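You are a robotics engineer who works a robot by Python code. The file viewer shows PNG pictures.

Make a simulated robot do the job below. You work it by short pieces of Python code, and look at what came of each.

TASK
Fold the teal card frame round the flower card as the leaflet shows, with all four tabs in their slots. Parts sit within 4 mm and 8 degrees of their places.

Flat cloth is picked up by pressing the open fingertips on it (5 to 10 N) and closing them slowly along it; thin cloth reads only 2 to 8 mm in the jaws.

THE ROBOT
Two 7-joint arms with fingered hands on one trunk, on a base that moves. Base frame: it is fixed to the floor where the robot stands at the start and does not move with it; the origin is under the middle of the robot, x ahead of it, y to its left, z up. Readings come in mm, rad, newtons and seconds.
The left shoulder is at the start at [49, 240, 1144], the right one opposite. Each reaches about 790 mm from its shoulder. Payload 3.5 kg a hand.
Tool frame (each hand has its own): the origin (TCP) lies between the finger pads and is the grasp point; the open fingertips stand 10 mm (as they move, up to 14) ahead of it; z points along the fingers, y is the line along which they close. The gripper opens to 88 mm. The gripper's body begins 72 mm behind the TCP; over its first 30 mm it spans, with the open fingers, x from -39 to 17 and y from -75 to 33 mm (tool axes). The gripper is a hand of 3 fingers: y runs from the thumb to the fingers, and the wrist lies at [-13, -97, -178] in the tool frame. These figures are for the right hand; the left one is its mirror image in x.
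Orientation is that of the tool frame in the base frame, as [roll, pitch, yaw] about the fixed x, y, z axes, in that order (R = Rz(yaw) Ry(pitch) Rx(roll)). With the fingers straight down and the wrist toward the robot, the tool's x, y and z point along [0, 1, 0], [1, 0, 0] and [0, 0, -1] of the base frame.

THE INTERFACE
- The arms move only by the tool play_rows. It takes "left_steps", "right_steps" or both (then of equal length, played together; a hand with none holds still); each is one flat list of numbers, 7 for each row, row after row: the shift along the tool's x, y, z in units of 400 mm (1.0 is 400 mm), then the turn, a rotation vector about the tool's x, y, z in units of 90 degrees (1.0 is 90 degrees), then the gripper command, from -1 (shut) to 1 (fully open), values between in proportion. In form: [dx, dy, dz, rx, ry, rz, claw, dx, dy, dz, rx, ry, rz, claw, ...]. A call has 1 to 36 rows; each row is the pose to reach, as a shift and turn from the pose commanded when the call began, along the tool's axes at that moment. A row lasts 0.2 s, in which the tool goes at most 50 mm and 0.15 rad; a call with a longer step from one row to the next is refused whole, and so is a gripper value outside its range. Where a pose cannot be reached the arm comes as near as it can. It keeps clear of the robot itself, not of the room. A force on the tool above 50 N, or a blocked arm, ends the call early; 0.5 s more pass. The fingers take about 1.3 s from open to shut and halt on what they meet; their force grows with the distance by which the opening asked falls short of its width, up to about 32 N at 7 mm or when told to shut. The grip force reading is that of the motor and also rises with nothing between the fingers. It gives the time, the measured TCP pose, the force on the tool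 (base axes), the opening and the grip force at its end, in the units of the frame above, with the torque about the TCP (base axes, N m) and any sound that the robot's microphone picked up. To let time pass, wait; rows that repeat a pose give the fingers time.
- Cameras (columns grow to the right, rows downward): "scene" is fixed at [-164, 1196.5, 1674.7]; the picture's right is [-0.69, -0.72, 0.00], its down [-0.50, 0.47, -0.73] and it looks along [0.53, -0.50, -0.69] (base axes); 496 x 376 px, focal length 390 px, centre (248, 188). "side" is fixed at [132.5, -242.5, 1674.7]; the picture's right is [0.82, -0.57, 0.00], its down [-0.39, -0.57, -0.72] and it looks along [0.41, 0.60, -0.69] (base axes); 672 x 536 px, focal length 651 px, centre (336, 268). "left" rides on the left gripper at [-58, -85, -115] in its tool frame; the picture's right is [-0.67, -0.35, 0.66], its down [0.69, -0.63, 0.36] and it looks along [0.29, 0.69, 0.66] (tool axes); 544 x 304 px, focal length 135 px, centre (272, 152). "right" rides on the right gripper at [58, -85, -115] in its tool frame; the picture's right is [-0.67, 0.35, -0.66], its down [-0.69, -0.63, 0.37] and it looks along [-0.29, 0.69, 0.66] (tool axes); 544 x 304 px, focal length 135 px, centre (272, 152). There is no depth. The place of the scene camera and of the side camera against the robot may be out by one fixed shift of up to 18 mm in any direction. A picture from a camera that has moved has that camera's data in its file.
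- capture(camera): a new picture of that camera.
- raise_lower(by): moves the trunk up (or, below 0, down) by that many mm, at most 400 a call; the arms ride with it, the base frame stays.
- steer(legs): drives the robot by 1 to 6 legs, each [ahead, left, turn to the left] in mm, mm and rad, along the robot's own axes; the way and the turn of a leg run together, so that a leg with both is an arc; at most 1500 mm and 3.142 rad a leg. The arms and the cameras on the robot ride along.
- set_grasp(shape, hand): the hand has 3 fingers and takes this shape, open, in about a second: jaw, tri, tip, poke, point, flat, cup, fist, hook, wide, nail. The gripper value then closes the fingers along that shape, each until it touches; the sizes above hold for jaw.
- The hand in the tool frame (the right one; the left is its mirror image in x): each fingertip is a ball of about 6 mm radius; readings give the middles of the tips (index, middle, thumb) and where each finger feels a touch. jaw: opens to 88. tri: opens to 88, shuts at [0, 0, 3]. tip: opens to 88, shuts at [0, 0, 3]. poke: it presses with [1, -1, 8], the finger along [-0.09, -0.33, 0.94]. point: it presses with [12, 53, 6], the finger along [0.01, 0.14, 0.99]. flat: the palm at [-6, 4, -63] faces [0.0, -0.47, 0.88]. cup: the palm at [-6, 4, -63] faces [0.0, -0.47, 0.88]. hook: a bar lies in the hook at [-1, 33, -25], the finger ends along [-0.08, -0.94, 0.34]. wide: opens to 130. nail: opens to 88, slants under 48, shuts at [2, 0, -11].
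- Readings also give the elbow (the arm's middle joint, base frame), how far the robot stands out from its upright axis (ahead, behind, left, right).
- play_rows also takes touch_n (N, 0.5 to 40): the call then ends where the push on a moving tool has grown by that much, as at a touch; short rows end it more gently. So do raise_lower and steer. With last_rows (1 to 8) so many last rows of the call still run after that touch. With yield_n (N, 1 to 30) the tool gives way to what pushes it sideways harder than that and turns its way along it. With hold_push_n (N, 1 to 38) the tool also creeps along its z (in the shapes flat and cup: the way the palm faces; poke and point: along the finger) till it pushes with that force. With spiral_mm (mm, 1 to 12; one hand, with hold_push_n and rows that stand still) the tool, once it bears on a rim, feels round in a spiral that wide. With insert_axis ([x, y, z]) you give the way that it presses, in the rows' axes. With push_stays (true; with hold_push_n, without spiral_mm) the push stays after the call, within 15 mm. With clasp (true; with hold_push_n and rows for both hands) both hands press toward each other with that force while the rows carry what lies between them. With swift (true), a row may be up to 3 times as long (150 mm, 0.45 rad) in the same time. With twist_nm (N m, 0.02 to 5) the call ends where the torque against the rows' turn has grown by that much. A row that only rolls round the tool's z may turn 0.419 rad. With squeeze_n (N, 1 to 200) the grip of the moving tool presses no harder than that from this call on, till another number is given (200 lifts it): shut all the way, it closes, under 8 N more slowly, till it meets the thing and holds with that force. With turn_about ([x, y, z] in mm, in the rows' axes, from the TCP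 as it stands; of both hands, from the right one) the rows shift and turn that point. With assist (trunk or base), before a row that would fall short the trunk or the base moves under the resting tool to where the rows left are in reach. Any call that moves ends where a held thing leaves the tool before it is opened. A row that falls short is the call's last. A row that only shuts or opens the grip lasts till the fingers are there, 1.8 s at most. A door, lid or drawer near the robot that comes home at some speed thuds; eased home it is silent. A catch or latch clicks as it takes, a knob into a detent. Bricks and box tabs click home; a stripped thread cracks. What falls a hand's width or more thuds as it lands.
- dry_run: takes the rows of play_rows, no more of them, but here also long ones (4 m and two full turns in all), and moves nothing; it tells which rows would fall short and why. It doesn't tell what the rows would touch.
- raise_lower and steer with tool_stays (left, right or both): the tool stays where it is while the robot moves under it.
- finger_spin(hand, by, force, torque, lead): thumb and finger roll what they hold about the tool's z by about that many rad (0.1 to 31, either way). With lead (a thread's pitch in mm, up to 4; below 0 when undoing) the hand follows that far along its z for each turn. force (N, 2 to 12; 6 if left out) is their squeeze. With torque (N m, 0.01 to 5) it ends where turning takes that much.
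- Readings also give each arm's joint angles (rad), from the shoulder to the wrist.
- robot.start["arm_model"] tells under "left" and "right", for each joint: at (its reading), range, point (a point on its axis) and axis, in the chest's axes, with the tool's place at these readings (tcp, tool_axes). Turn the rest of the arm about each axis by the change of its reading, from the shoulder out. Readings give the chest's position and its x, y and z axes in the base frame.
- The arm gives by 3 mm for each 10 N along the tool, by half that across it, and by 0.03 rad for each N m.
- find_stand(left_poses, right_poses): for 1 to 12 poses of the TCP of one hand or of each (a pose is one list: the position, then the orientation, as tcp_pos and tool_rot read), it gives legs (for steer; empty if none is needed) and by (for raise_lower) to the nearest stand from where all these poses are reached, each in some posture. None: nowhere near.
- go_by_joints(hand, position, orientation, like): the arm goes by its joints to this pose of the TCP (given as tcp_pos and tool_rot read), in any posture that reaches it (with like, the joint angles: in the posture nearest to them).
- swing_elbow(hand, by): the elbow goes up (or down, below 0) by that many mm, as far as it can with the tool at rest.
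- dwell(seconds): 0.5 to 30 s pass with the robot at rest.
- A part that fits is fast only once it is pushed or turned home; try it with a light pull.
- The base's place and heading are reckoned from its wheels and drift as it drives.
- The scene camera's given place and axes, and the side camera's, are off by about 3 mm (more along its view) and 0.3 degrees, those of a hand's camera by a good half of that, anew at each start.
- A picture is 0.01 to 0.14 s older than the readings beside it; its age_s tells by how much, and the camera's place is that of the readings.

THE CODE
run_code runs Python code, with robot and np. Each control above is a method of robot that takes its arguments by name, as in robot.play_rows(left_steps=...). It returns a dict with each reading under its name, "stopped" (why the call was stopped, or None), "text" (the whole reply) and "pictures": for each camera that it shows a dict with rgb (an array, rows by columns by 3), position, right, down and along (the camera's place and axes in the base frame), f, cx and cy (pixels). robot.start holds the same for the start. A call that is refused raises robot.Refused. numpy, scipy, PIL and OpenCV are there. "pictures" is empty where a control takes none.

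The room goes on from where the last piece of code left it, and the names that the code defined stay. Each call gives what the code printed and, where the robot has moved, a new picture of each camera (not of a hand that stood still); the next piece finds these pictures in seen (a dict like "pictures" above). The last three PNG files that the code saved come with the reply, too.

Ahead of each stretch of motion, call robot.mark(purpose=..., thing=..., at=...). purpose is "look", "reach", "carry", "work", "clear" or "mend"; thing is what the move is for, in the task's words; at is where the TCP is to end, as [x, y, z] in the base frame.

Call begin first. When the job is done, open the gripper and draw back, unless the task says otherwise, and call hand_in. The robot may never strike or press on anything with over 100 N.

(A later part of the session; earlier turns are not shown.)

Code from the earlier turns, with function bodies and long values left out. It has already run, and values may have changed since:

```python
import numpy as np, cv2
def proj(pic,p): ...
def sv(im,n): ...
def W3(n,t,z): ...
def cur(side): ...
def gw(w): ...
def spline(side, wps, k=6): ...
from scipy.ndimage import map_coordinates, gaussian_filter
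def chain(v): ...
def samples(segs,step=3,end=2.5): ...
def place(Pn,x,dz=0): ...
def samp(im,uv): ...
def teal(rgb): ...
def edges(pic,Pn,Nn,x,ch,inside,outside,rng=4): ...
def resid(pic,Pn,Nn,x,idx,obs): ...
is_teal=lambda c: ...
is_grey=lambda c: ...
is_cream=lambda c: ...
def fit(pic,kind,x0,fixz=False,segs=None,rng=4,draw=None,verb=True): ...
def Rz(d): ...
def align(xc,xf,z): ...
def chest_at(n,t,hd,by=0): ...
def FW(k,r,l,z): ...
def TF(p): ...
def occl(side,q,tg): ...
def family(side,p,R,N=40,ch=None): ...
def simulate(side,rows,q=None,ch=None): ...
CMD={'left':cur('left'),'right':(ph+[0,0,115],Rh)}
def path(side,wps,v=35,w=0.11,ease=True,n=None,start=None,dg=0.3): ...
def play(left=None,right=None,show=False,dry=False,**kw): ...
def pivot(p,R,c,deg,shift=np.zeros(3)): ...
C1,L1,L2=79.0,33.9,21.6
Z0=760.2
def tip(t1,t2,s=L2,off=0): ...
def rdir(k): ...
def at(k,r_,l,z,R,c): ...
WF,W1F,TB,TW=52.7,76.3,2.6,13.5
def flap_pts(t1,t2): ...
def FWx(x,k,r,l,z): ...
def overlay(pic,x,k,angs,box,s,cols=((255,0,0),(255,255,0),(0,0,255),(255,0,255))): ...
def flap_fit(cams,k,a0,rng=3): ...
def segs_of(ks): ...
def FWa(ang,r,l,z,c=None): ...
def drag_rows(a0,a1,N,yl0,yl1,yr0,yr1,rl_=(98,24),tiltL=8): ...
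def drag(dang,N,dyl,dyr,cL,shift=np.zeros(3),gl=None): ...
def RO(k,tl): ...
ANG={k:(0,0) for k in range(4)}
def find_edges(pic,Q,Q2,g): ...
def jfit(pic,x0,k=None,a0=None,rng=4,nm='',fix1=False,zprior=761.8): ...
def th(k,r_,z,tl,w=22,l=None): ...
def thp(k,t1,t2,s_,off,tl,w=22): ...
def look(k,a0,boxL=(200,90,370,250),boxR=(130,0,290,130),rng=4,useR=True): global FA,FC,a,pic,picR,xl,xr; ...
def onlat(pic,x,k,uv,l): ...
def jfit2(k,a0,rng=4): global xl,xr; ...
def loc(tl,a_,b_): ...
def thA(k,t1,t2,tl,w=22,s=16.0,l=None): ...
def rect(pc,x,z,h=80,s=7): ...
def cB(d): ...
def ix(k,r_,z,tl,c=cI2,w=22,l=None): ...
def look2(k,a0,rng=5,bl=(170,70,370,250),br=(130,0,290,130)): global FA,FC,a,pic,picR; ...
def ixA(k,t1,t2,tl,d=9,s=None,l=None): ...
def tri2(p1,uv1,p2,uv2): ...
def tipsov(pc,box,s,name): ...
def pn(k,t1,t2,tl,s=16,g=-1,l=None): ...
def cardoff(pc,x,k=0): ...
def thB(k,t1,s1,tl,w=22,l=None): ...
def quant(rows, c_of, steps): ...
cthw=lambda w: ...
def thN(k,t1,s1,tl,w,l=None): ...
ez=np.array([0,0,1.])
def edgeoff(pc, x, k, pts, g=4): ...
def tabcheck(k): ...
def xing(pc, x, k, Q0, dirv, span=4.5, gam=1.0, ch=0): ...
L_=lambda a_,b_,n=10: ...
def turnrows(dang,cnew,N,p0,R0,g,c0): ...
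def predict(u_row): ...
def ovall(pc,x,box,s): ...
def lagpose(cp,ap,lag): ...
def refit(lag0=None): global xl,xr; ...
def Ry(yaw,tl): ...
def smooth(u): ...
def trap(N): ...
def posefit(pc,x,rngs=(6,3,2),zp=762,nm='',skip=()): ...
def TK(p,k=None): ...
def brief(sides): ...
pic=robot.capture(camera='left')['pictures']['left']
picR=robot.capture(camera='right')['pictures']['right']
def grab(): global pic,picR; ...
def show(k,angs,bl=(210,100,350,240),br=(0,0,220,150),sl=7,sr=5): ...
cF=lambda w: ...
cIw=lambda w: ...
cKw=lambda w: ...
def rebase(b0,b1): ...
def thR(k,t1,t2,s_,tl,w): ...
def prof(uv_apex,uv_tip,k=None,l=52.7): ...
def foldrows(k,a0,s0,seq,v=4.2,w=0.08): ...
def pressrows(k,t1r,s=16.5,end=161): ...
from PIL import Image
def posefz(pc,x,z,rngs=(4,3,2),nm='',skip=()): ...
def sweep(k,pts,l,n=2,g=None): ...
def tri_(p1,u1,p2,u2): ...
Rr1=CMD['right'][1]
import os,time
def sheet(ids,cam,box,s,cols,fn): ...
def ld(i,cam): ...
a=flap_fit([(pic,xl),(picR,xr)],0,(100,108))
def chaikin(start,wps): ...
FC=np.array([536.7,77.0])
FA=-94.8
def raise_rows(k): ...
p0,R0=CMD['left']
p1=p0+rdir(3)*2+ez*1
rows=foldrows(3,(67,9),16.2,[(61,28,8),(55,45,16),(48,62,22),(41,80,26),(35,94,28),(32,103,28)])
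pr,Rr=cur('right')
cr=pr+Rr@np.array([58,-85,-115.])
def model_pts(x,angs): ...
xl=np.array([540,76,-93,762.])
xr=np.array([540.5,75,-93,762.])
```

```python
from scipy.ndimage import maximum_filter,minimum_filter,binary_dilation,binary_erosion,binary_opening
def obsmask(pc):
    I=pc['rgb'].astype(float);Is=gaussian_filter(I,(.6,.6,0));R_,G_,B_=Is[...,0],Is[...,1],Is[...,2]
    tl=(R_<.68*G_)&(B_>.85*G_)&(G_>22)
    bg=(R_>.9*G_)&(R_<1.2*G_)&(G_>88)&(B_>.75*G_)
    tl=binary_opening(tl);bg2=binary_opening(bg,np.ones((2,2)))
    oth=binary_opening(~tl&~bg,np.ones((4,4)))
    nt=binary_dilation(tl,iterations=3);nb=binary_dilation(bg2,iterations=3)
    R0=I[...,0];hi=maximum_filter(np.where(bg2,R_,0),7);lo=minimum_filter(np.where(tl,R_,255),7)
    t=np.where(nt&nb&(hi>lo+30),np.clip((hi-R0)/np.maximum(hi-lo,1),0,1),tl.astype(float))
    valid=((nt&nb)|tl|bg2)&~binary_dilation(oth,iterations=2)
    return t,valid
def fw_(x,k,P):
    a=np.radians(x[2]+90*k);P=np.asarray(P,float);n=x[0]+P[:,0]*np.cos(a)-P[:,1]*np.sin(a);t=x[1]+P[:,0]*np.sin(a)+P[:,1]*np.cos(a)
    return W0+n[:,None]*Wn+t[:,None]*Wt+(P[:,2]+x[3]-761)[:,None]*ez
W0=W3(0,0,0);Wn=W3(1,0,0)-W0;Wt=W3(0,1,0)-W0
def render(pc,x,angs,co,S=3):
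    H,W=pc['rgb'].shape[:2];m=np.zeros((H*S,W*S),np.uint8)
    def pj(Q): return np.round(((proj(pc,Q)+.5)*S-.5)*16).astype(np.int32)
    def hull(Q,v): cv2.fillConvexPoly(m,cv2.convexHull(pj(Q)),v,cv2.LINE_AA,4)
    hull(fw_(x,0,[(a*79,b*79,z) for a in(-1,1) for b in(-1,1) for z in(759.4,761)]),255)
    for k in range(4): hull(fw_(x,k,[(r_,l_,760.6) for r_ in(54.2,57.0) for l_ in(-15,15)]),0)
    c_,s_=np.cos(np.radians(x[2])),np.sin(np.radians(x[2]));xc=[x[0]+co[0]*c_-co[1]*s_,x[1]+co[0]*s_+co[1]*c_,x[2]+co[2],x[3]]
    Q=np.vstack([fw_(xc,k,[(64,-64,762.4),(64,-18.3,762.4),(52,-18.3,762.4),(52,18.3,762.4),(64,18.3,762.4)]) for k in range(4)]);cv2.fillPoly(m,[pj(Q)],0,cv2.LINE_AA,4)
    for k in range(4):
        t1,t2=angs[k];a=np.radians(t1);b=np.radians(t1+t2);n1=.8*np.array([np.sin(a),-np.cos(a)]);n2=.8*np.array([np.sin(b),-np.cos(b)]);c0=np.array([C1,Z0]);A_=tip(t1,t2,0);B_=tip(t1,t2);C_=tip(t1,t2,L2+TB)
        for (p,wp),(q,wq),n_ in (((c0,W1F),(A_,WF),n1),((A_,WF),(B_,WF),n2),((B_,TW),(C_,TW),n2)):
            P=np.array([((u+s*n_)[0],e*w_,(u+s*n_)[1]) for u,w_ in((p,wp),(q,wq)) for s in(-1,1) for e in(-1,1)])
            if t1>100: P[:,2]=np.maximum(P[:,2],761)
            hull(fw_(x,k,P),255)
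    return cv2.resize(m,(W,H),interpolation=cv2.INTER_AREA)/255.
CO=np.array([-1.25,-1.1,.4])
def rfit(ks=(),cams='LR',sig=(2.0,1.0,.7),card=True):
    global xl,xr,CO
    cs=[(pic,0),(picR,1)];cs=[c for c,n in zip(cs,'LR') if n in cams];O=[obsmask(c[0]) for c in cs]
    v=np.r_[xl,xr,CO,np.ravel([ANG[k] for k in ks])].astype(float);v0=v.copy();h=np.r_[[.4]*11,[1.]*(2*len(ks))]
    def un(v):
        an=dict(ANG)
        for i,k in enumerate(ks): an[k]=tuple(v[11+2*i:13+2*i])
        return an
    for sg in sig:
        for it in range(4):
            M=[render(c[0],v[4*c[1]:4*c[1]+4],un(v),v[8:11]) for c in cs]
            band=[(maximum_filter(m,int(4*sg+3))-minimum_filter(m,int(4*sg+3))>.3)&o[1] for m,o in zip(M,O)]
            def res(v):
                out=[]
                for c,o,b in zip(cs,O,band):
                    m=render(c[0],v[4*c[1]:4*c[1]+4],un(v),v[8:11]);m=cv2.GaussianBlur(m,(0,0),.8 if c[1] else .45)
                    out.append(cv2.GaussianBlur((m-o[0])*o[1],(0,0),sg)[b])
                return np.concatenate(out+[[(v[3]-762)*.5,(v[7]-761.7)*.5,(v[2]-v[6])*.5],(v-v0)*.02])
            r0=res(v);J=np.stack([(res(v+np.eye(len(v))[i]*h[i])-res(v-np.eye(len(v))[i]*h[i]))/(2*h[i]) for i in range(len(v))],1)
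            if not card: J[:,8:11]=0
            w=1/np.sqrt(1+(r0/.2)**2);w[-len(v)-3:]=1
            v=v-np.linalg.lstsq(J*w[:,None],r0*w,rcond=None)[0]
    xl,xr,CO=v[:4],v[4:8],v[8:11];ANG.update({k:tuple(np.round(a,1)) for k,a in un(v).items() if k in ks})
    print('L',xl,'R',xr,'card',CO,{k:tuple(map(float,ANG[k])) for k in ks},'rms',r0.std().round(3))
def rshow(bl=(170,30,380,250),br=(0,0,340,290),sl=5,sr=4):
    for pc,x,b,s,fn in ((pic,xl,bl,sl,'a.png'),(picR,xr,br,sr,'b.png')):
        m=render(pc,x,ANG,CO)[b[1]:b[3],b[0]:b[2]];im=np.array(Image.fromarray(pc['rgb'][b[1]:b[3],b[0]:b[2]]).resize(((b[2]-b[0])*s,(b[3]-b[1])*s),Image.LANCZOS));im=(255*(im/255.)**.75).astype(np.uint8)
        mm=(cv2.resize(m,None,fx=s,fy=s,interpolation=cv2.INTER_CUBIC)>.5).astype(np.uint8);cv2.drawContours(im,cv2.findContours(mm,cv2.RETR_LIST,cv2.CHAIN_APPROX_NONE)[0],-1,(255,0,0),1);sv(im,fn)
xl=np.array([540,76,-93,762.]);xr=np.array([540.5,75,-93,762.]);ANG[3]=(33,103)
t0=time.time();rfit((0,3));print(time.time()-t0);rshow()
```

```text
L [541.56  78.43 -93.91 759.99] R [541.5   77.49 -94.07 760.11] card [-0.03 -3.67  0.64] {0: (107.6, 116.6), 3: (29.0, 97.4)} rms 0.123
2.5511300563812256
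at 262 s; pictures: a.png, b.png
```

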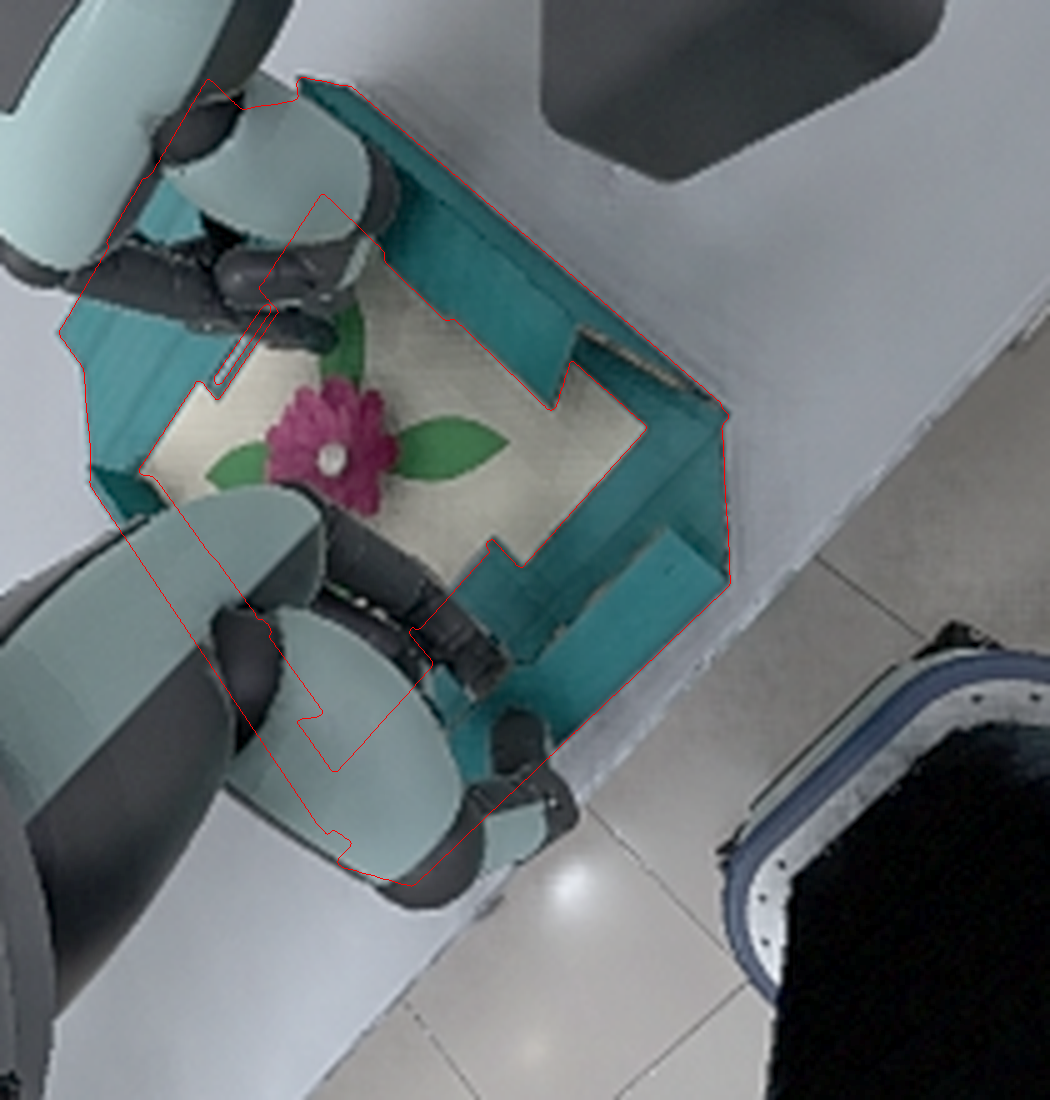

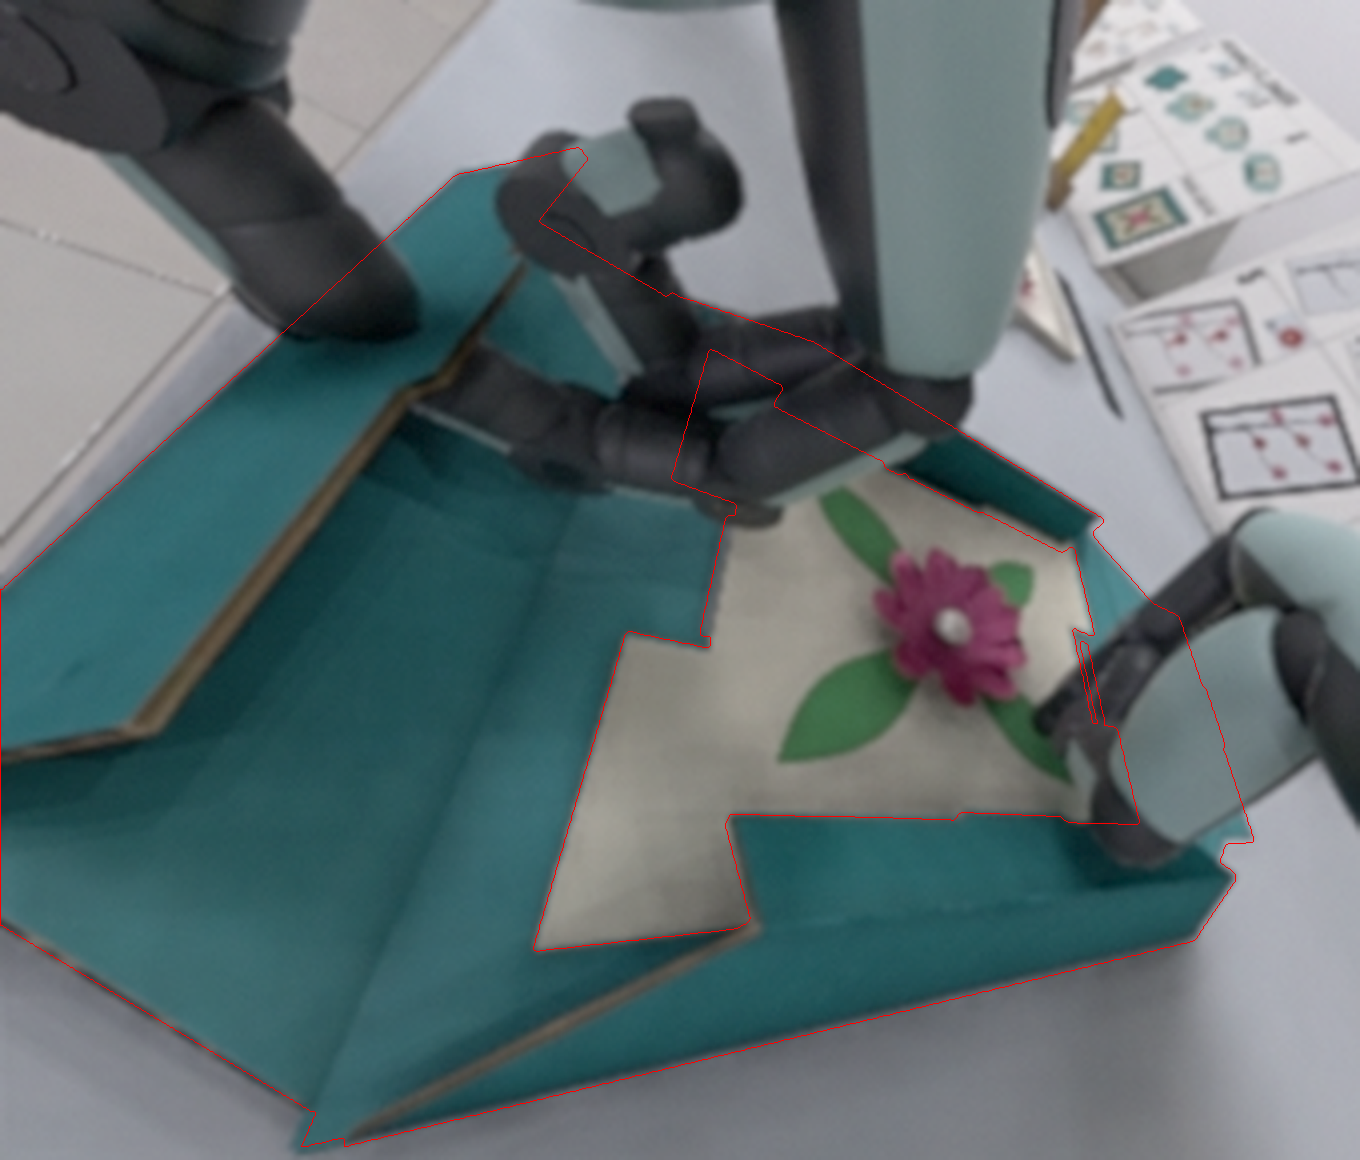

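```python
FC=np.array([541.0,77.8]);FA=-94.0
p0,R0=CMD['left'];C0=CMD['left'];p1=p0+rdir(3)*2+ez*2.2
CMD['left']=(p1,R0);rows=[((p0+p1)/2,R0,-1),(p1,R0,-1)]+pressrows(3,40);CMD['left']=C0
print(len(rows))
robot.mark(purpose='work',thing='flap of the frame',at=rows[-1][0].round(1).tolist())
play(left=rows,squeeze_n=6)
brief(['left','right'])
grab();ANG[3]=(26,156);rfit((0,3));rshow()
```

```text
21
t 266.9 stopped: None {'left_touch': [None, None, [2.8, -13.2, -6.1]], 'right_still pressing with': 9, 'right_touch': [[3.3, 3.9, 7.7], None, None], "left joints allow a turn about the tool's z of": [3.316, -0.524]}
left TK [ 80.3  -0.9 767.6] dev [-1.   0.6  0.4] F [0.4 0.2 0.8] Fm  w 22.7 gf 0.0 elb [373. 389. 932.] q [0.878, 0.307, -1.216, 1.885, 1.016, -2.058, 2.115]
   tips [[-1.8, 16.4, -9.4], [7.2, -2.8, -39.7], [-1.5, -18.1, -11.9]] -> idx [ 62.5   1.  774. ] th [ 96.1   0.5 782.5]
   left touch at ['-', '-', [92.3, -3.8, 775.9]]
   right touch at [[-29.1, 11.5, 763.0], '-', '-']
left TK [ 80.3  -0.9 767.6] dev [-1.   0.6  0.4] F [0.4 0.2 0.8] Fm  w 22.7 gf 0.0 elb [373. 389. 932.] q [0.878, 0.307, -1.216, 1.885, 1.016, -2.058, 2.115]
   tips [[-1.8, 16.4, -9.4], [7.2, -2.8, -39.7], [-1.5, -18.1, -11.9]] -> idx [ 62.5   1.  774. ] th [ 96.1   0.5 782.5]
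right TK [-28.9  17.9 769.7] dev [ 0.4 -1.   2.1] F [-0.1 -0.4  8.4] Fm  w 0.0 gf 0.0 elb [ 440. -253. 1127.] q [1.492, 0.836, -2.016, 1.82, -0.168, -0.44, 2.005]
   tips [[2.3, 1.5, 3.9], [-8.4, -2.4, -39.4], [5.9, -3.0, -35.0]] -> idx [-28.2  14.7 766.2] th [-18.3  23.4 803.2]
L [545.3   82.75 -93.64 762.61] R [544.98  81.05 -93.17 761.63] card [ 0.54 -2.65  0.24] {0: (105.1, 116.2), 3: (23.8, 152.6)} rms 0.19
at 267 s; pictures: scene, left, side, a.png, b.png
```

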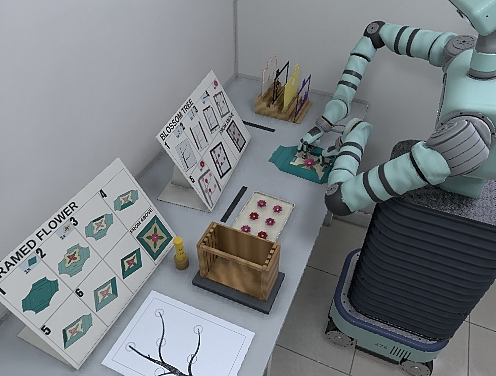

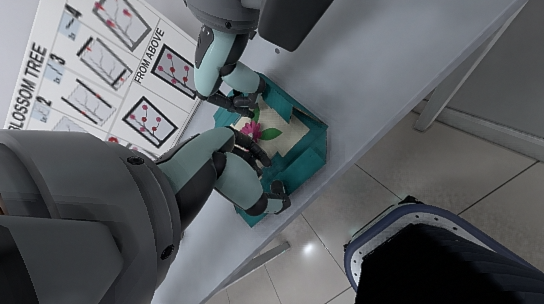

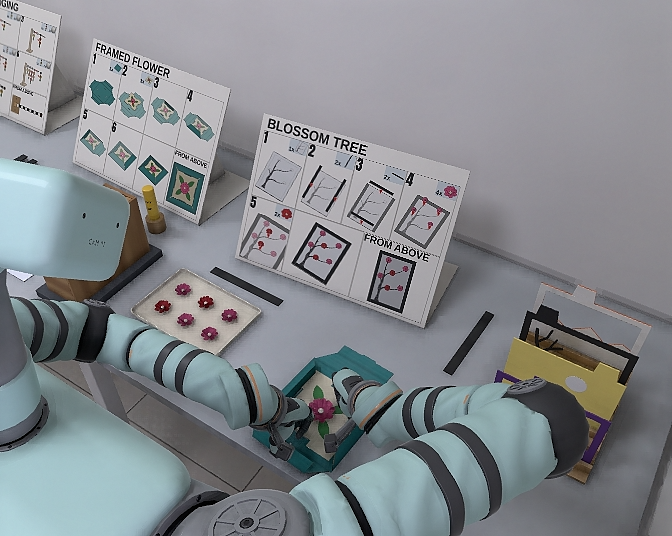

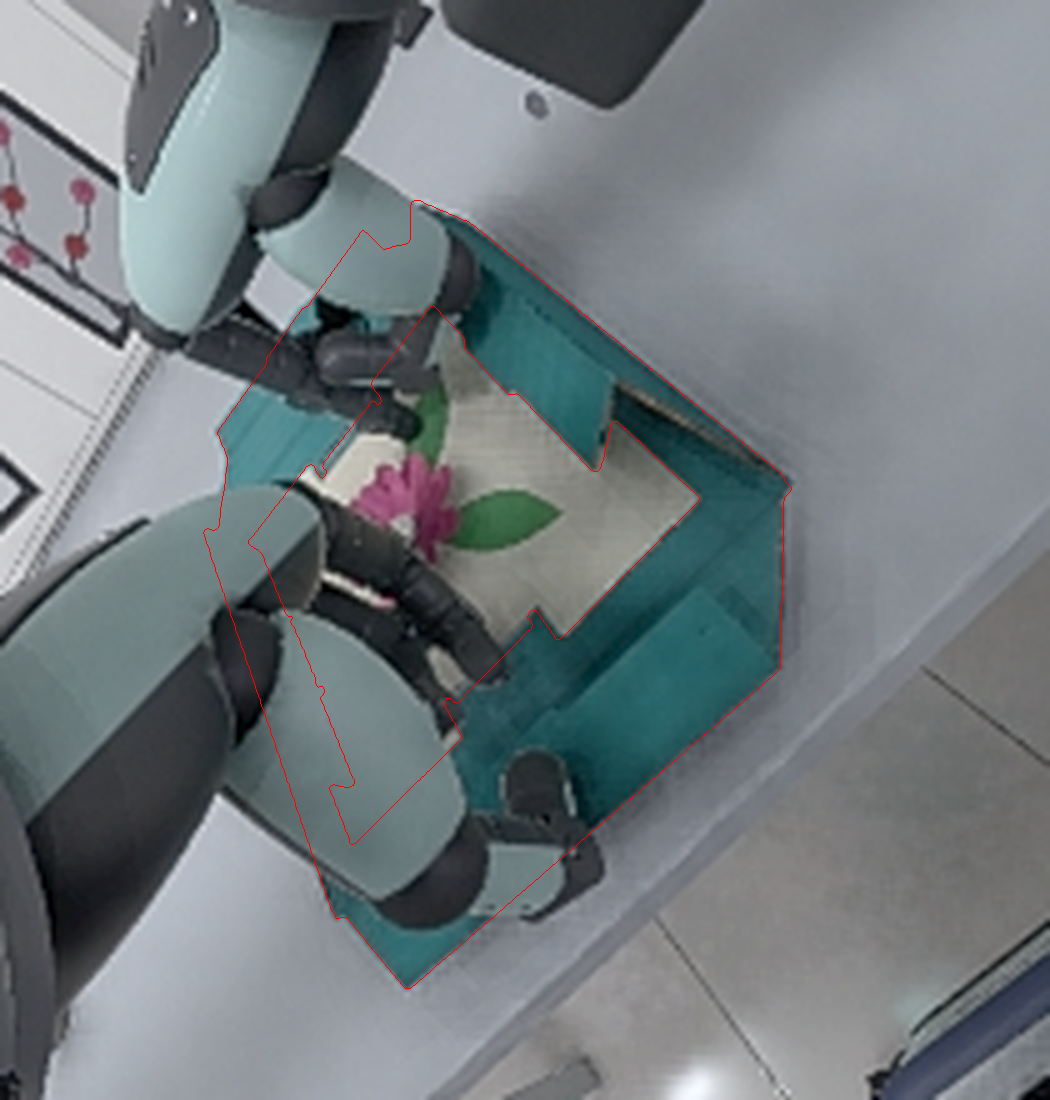

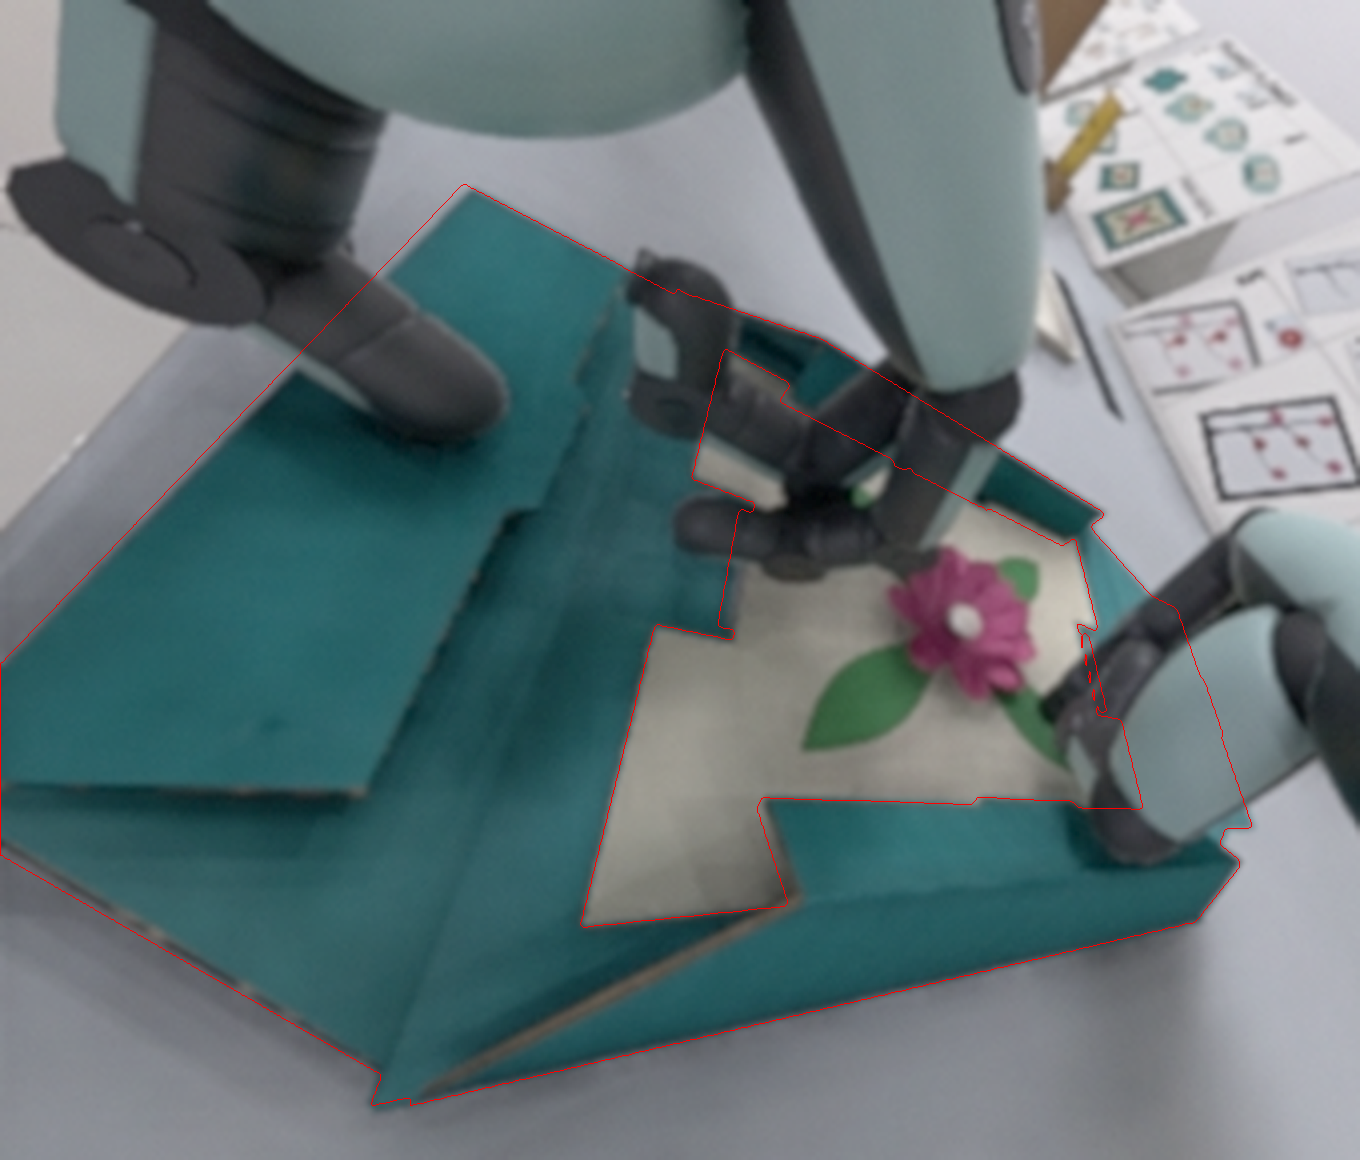

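```python
FC=(xl[:2]+xr[:2])/2;FA=(xl[2]+xr[2])/2
p,R=cur('right');CMD['right']=(p.copy(),Rr1)
d=rdir(1)*4.0+rdir(2)*0.5
robot.mark(purpose='mend',thing='flower card',at=(p+d).round(1).tolist())
play(right=[(p+d*u,Rr1,1) for u in (0,0,.2,.5,.8,1,1)],hold_push_n=3,push_stays=True)
brief(['left','right'])
grab();rfit((0,3));rshow()
```

```text
t 268.6 stopped: None {'left_touch': [None, None, [1.6, -12.7, -4.9]], 'right_still pressing with': 3, 'right_touch': [[2.7, 0.0, 7.3], None, None], "right joints allow a turn about the tool's z of": [1.047, -4.189]}
right TK [-27.7  23.  768.8] dev [1.3 1.3 0.5] F [ 0.4 -0.8  2. ] Fm  w 0.0 gf 0.1 elb [ 443. -247. 1130.] q [1.501, 0.833, -2.018, 1.812, -0.159, -0.428, 2.0]
   tips [[2.3, -1.2, 1.9], [-8.4, -2.4, -39.4], [5.9, -3.0, -35.0]] -> idx [-25.4  22.4 766.7] th [-17.2  28.3 802.4]
   left touch at ['-', '-', [95.5, 0.8, 774.5]]
   right touch at [[-26.3, 20.3, 761.7], '-', '-']
left TK [ 83.9   2.6 767.5] dev [-1.3  0.7  0.3] F [0.7 0.1 1.1] Fm  w 21.9 gf 0.0 elb [373. 389. 932.] q [0.878, 0.307, -1.216, 1.885, 1.016, -2.059, 2.114]
   tips [[-1.8, 16.4, -9.4], [7.2, -2.8, -39.7], [-1.0, -16.4, -11.0]] -> idx [ 66.1   4.7 773.9] th [ 98.1   3.3 781.2]
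right TK [-27.7  23.  768.8] dev [1.3 1.3 0.5] F [ 0.4 -0.8  2. ] Fm  w 0.0 gf 0.1 elb [ 443. -247. 1130.] q [1.501, 0.833, -2.018, 1.812, -0.159, -0.428, 2.0]
   tips [[2.3, -1.2, 1.9], [-8.4, -2.4, -39.4], [5.9, -3.0, -35.0]] -> idx [-25.4  22.4 766.7] th [-17.2  28.3 802.4]
L [545.96  82.39 -93.98 762.62] R [545.01  81.04 -93.83 759.25] card [ 1.01 -3.05  0.73] {0: (105.9, 117.4), 3: (22.5, 162.2)} rms 0.081
at 269 s; pictures: scene, side, a.png, b.png
```

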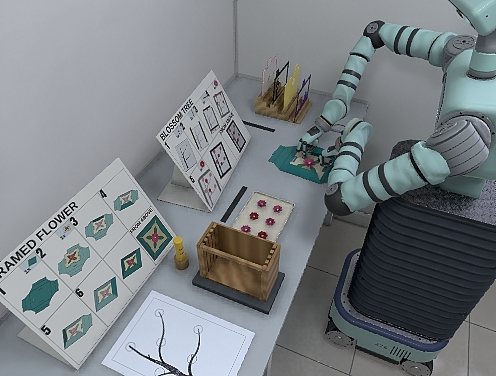

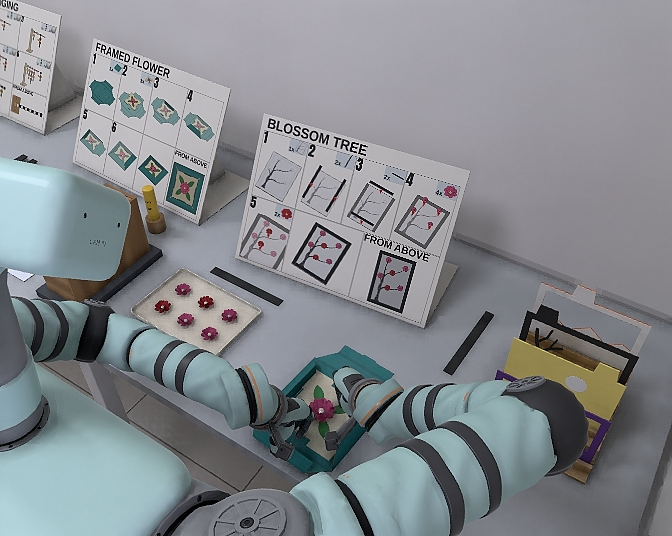

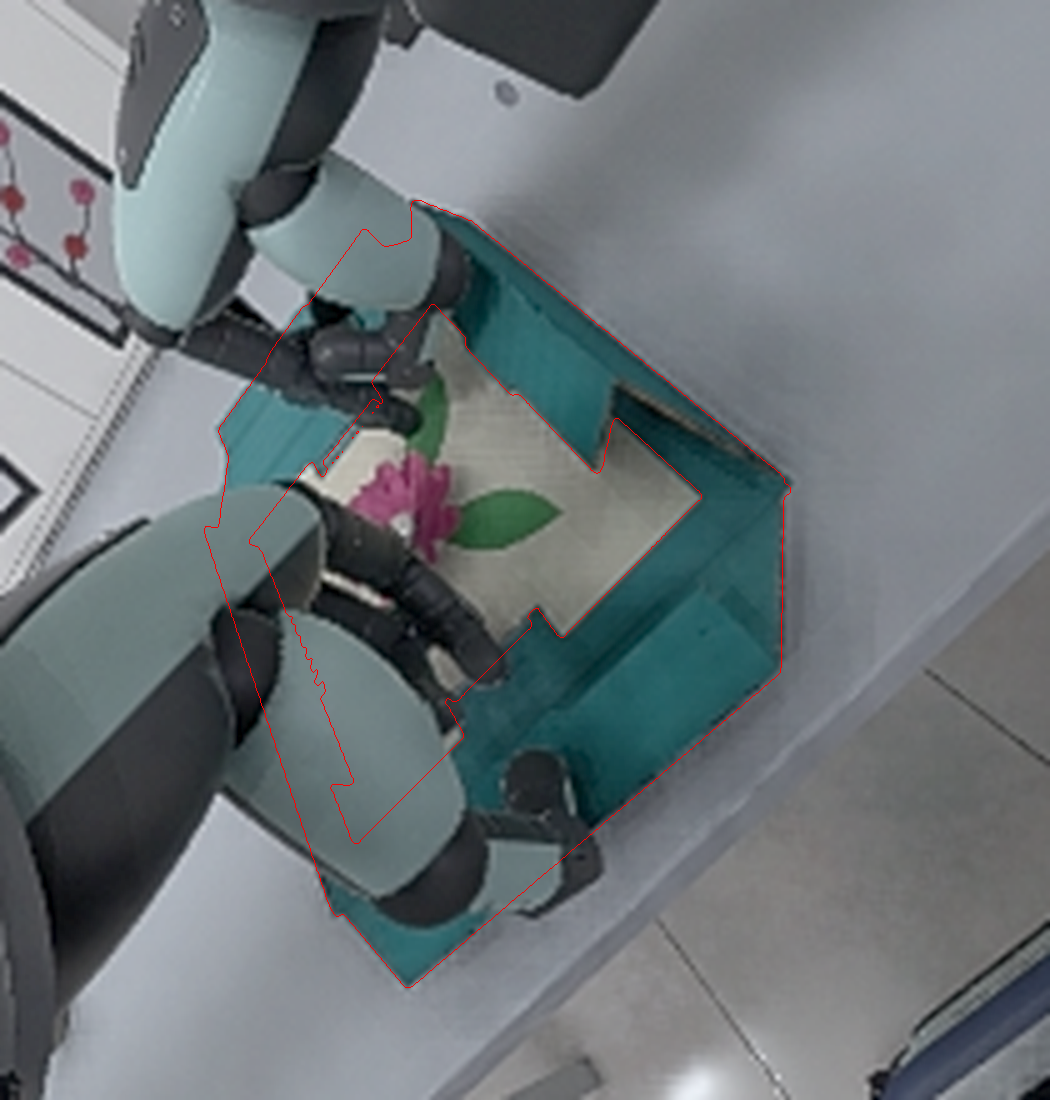

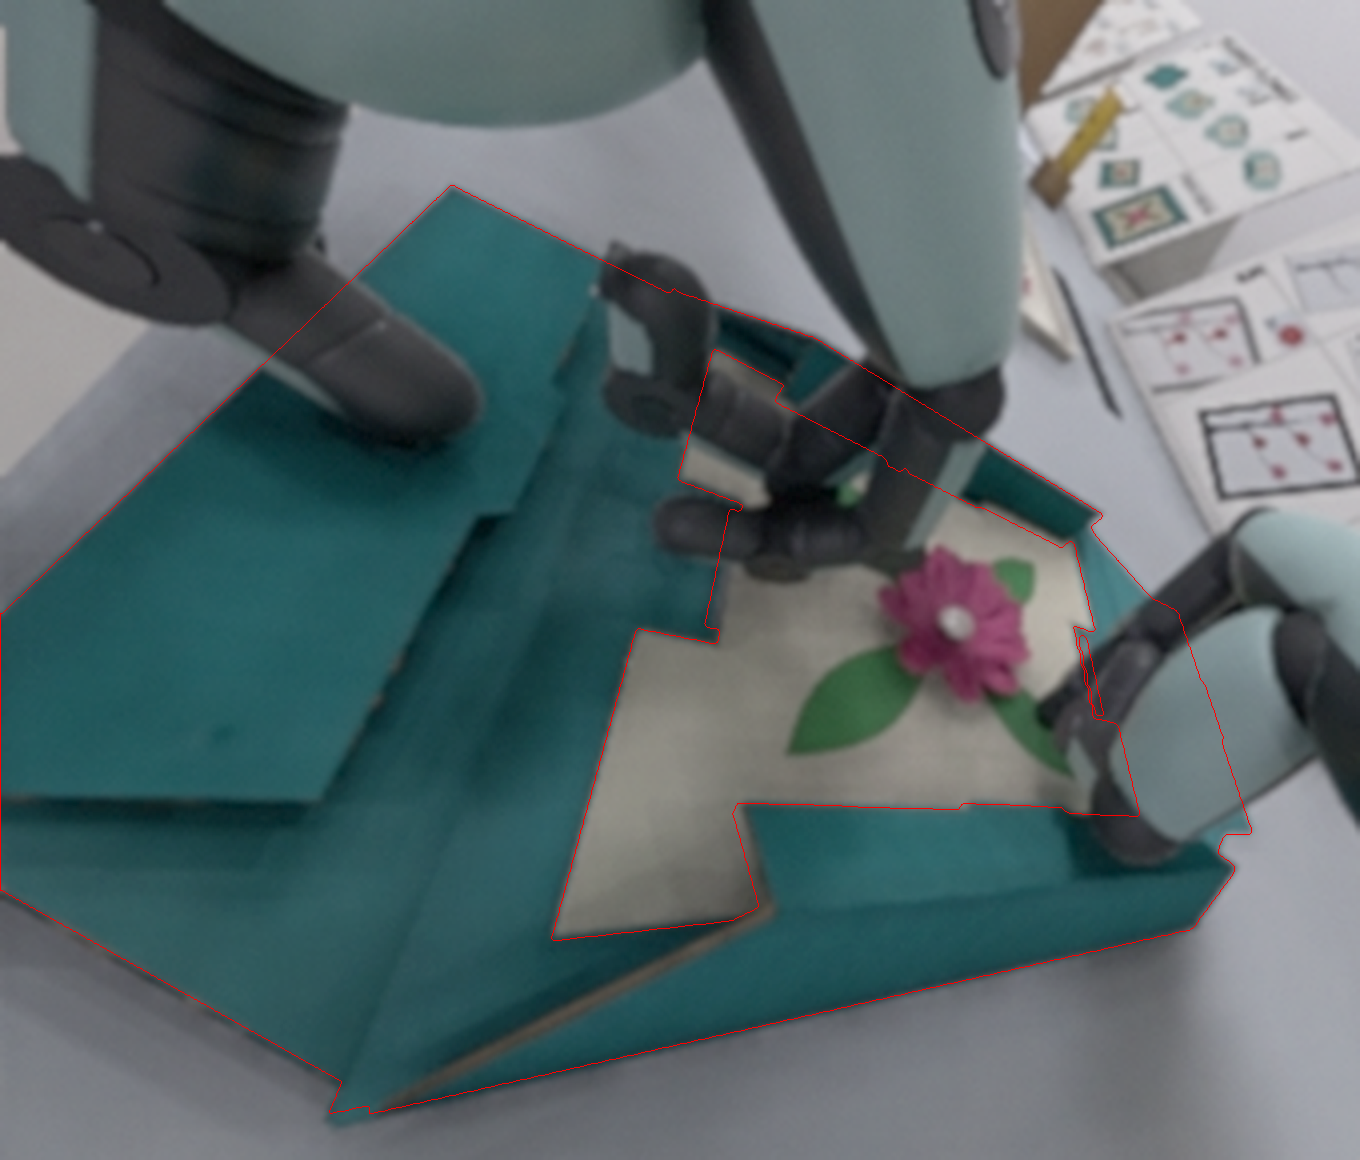

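```python
p,R=cur('right');CMD['right']=(p.copy(),Rr1)
d=rdir(1)*4.0+rdir(2)*0.8
robot.mark(purpose='mend',thing='flower card',at=(p+d).round(1).tolist())
play(right=[(p+d*u,Rr1,1) for u in (.2,.5,.8,1,1)],hold_push_n=3.5,push_stays=True)
brief(['left','right'])
grab();rfit((0,3));rshow()
```

```text
t 270.1 stopped: None {'left_touch': [None, None, [2.1, -13.0, -4.5]], 'right_still pressing with': 3.5, 'right_touch': [[3.2, 4.8, 8.1], None, None], "right joints allow a turn about the tool's z of": [1.047, -4.189]}
right TK [-32.4  23.9 769.9] dev [-0.7  1.6  0.9] F [ 1.2 -0.4  4.2] Fm  w 0.0 gf 0.1 elb [ 443. -247. 1127.] q [1.499, 0.829, -2.014, 1.796, -0.161, -0.417, 1.997]
   tips [[1.5, 2.2, 2.7], [-8.4, -2.4, -39.4], [5.9, -3.0, -35.0]] -> idx [-32.7  20.8 767.7] th [-21.7  29.2 803.5]
   left touch at ['-', '-', [96.0, 0.5, 774.2]]
   right touch at [[-33.3, 16.8, 763.0], '-', '-']
left TK [ 84.1   2.8 767.5] dev [-1.1  0.8  0.3] F [0.5 0.8 1.7] Fm  w 22.1 gf 0.0 elb [373. 389. 932.] q [0.878, 0.307, -1.216, 1.885, 1.016, -2.058, 2.114]
   tips [[-1.8, 16.4, -9.4], [7.2, -2.8, -39.7], [-1.8, -17.4, -12.3]] -> idx [ 66.3   4.8 773.9] th [ 99.1   4.3 782.7]
right TK [-32.4  23.9 769.9] dev [-0.7  1.6  0.9] F [ 1.2 -0.4  4.2] Fm  w 0.0 gf 0.1 elb [ 443. -247. 1127.] q [1.499, 0.829, -2.014, 1.796, -0.161, -0.417, 1.997]
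   tips [[1.5, 2.2, 2.7], [-8.4, -2.4, -39.4], [5.9, -3.0, -35.0]] -> idx [-32.7  20.8 767.7] th [-21.7  29.2 803.5]
L [546.19  82.34 -93.92 762.58] R [545.16  81.58 -93.64 760.88] card [-1.63  1.96  0.13] {0: (105.8, 116.8), 3: (21.6, 164.7)} rms 0.104
at 270 s; pictures: scene, right, side, a.png, b.png
```

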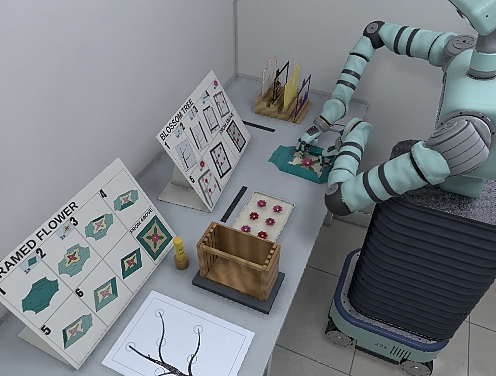

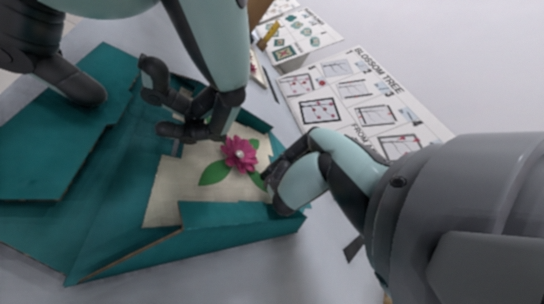

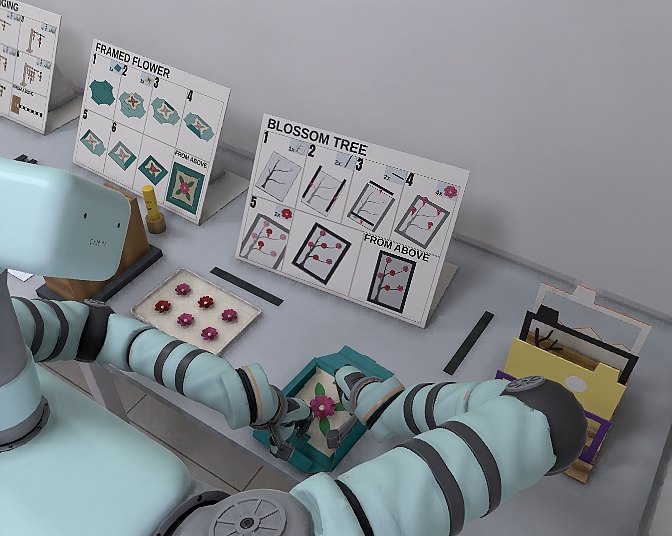

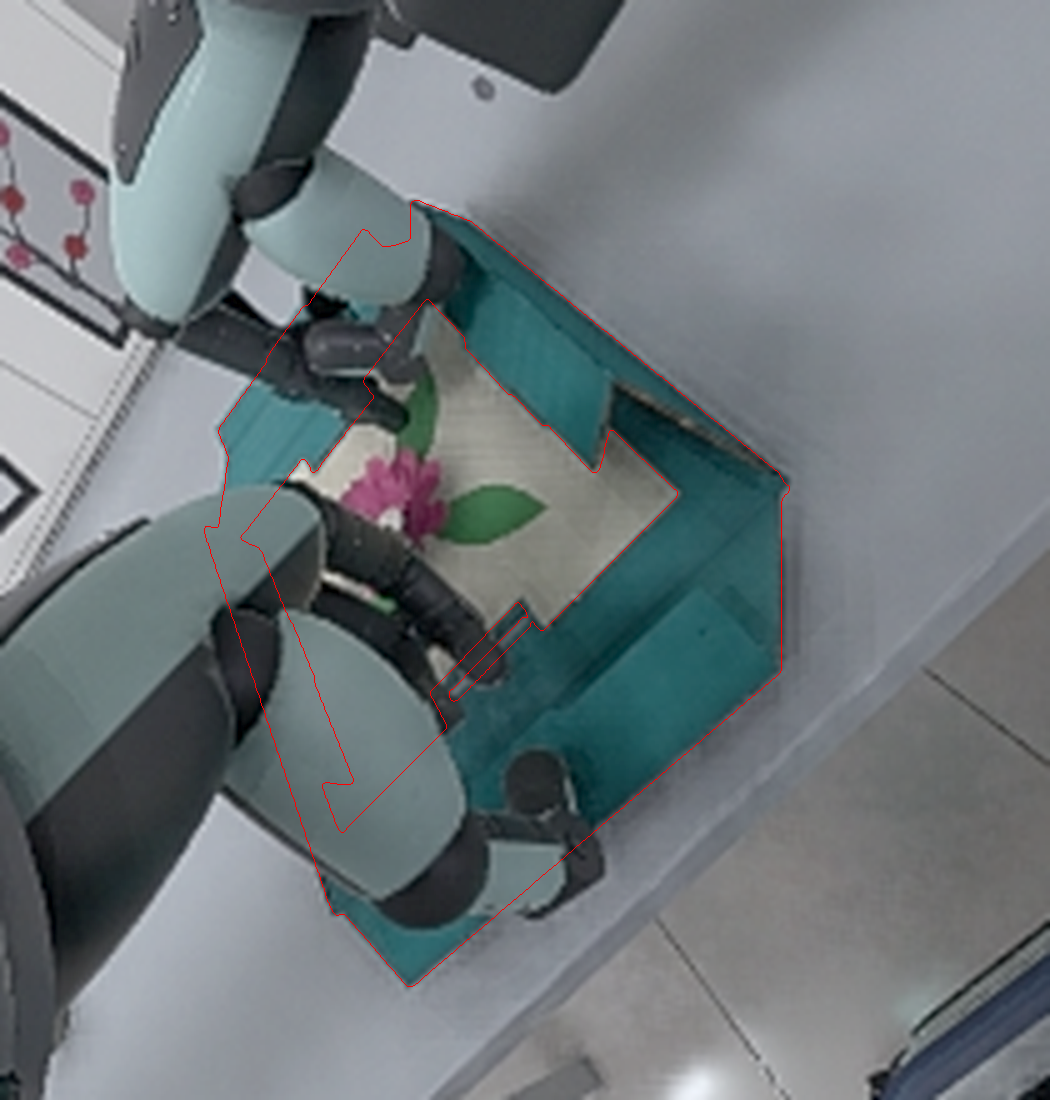

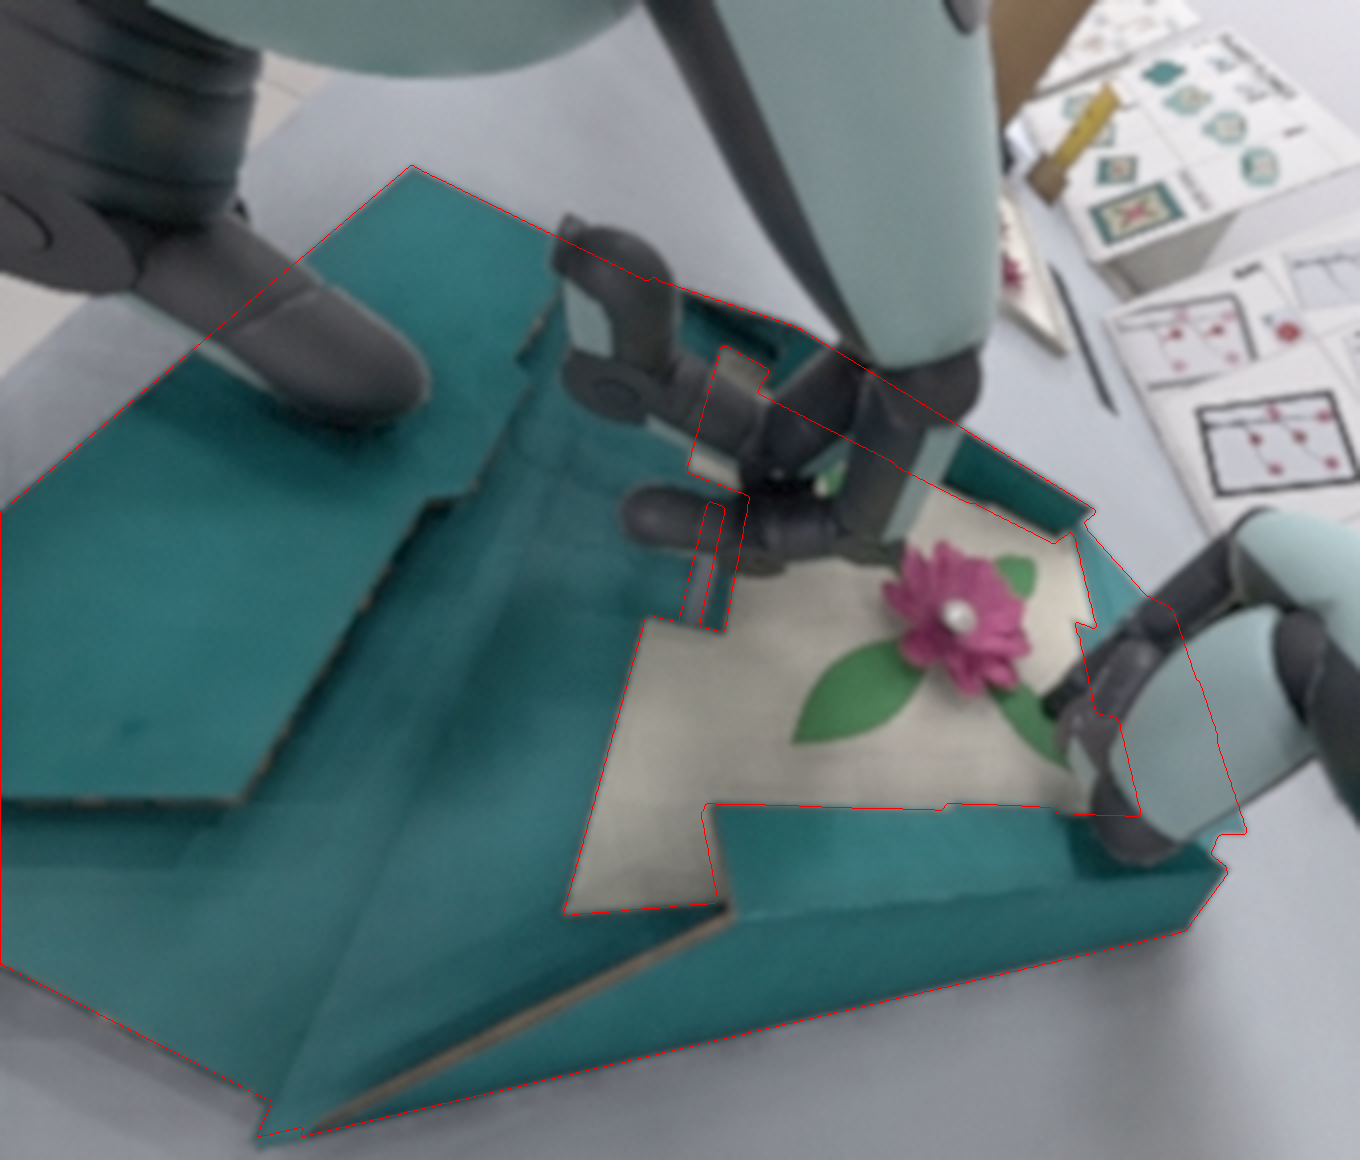

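```python
FC=np.array([545.9,82.0]);FA=-93.85
p,R=cur('right');CMD['right']=(p.copy(),Rr1)
robot.mark(purpose='work',thing='flower card',at=p.round(1).tolist())
play(right=[(p,Rr1,1)]*2,hold_push_n=9,push_stays=True)
LAT=-26
wps=[th(3,100,793,10,22,l=2),th(3,102,800,9,22,l=-5),th(3,116,795,6,30,l=-18),th(3,120.5,780,2,30,l=-26)]
rows=quant(path('left',spline('left',wps),v=8,w=0.06),cthw,[22,30])
robot.mark(purpose='reach',thing='flap of the frame',at=rows[-1][0].round(1).tolist())
play(left=rows)
brief(['left','right'])
grab();ANG[3]=(30,119);rfit((0,3));rshow()
```

```text
t 271.2 stopped: None {'left_mean force': [0.21, -0.12, 0.69], 'left_touch': [None, None, [2.3, -13.6, -3.6]], 'right_mean force': [0.31, -0.22, 7.41], 'right_still pressing with': 9, 'right_touch': [[1.4, 5.8, 8.1], None, None], "right joints allow a turn about the tool's z of": [1.047, -4.189]}
right TK [-31.   22.2 769.2] dev [ 1.2 -0.9  2.8] F [-0.5  0.7  9. ] Fm [-0.2  0.3  7.4] w 0.0 gf 0.0 elb [ 443. -246. 1129.] q [1.494, 0.829, -2.009, 1.794, -0.166, -0.417, 1.997]
   tips [[1.0, 3.9, 3.0], [-8.4, -2.4, -39.4], [4.6, -2.1, -34.7]] -> idx [-32.6  17.9 767.1] th [-21.9  27.5 802.6]
   left touch at ['-', '-', [97.6, 1.1, 773.4]]
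   right touch at [[-33.9, 15.3, 762.5], '-', '-']
t 273.7 stopped: None {'left_touch': [None, [9.4, 6.9, -19.0], None], 'right_still pressing with': 9, 'right_touch': [[3.3, 5.5, 7.7], None, None], "left joints allow a turn about the tool's z of": [1.396, -0.698]}
left TK [ 98.7 -27.  768.3] dev [-1.   0.5  0.7] F [ 0.6 -0.8  0.6] Fm  w 29.7 gf 0.0 elb [355. 423. 929.] q [0.82, 0.412, -1.299, 2.049, 0.843, -2.082, 2.194]
   tips [[-0.9, 20.5, -9.8], [7.2, -2.8, -39.7], [-1.2, -21.2, -11.9]] -> idx [ 77.9 -26.  777.3] th [119.5 -25.9 781. ]
   left touch at ['-', [91.1, -36.4, 787.0], '-']
   right touch at [[-32.7, 14.2, 762.7], '-', '-']
left TK [ 98.7 -27.  768.3] dev [-1.   0.5  0.7] F [ 0.6 -0.8  0.6] Fm  w 29.7 gf 0.0 elb [355. 423. 929.] q [0.82, 0.412, -1.299, 2.049, 0.843, -2.082, 2.194]
   tips [[-0.9, 20.5, -9.8], [7.2, -2.8, -39.7], [-1.2, -21.2, -11.9]] -> idx [ 77.9 -26.  777.3] th [119.5 -25.9 781. ]
right TK [-31.7  21.9 769.1] dev [ 0.6 -1.2  2.7] F [-0.1 -1.9  7.8] Fm  w 0.0 gf 0.0 elb [ 443. -248. 1127.] q [1.494, 0.831, -2.007, 1.792, -0.166, -0.414, 1.997]
   tips [[1.1, 2.9, 2.9], [-8.4, -2.4, -39.4], [4.6, -2.1, -34.7]] -> idx [-32.6  18.4 766.9] th [-22.5  27.2 802.5]
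L [545.6   82.51 -93.92 761.41] R [543.86  80.49 -93.82 760.48] card [-3.26  3.04 -0.01] {0: (107.1, 117.2), 3: (27.7, 158.4)} rms 0.127
at 274 s; pictures: scene, left, side, a.png, b.png
```

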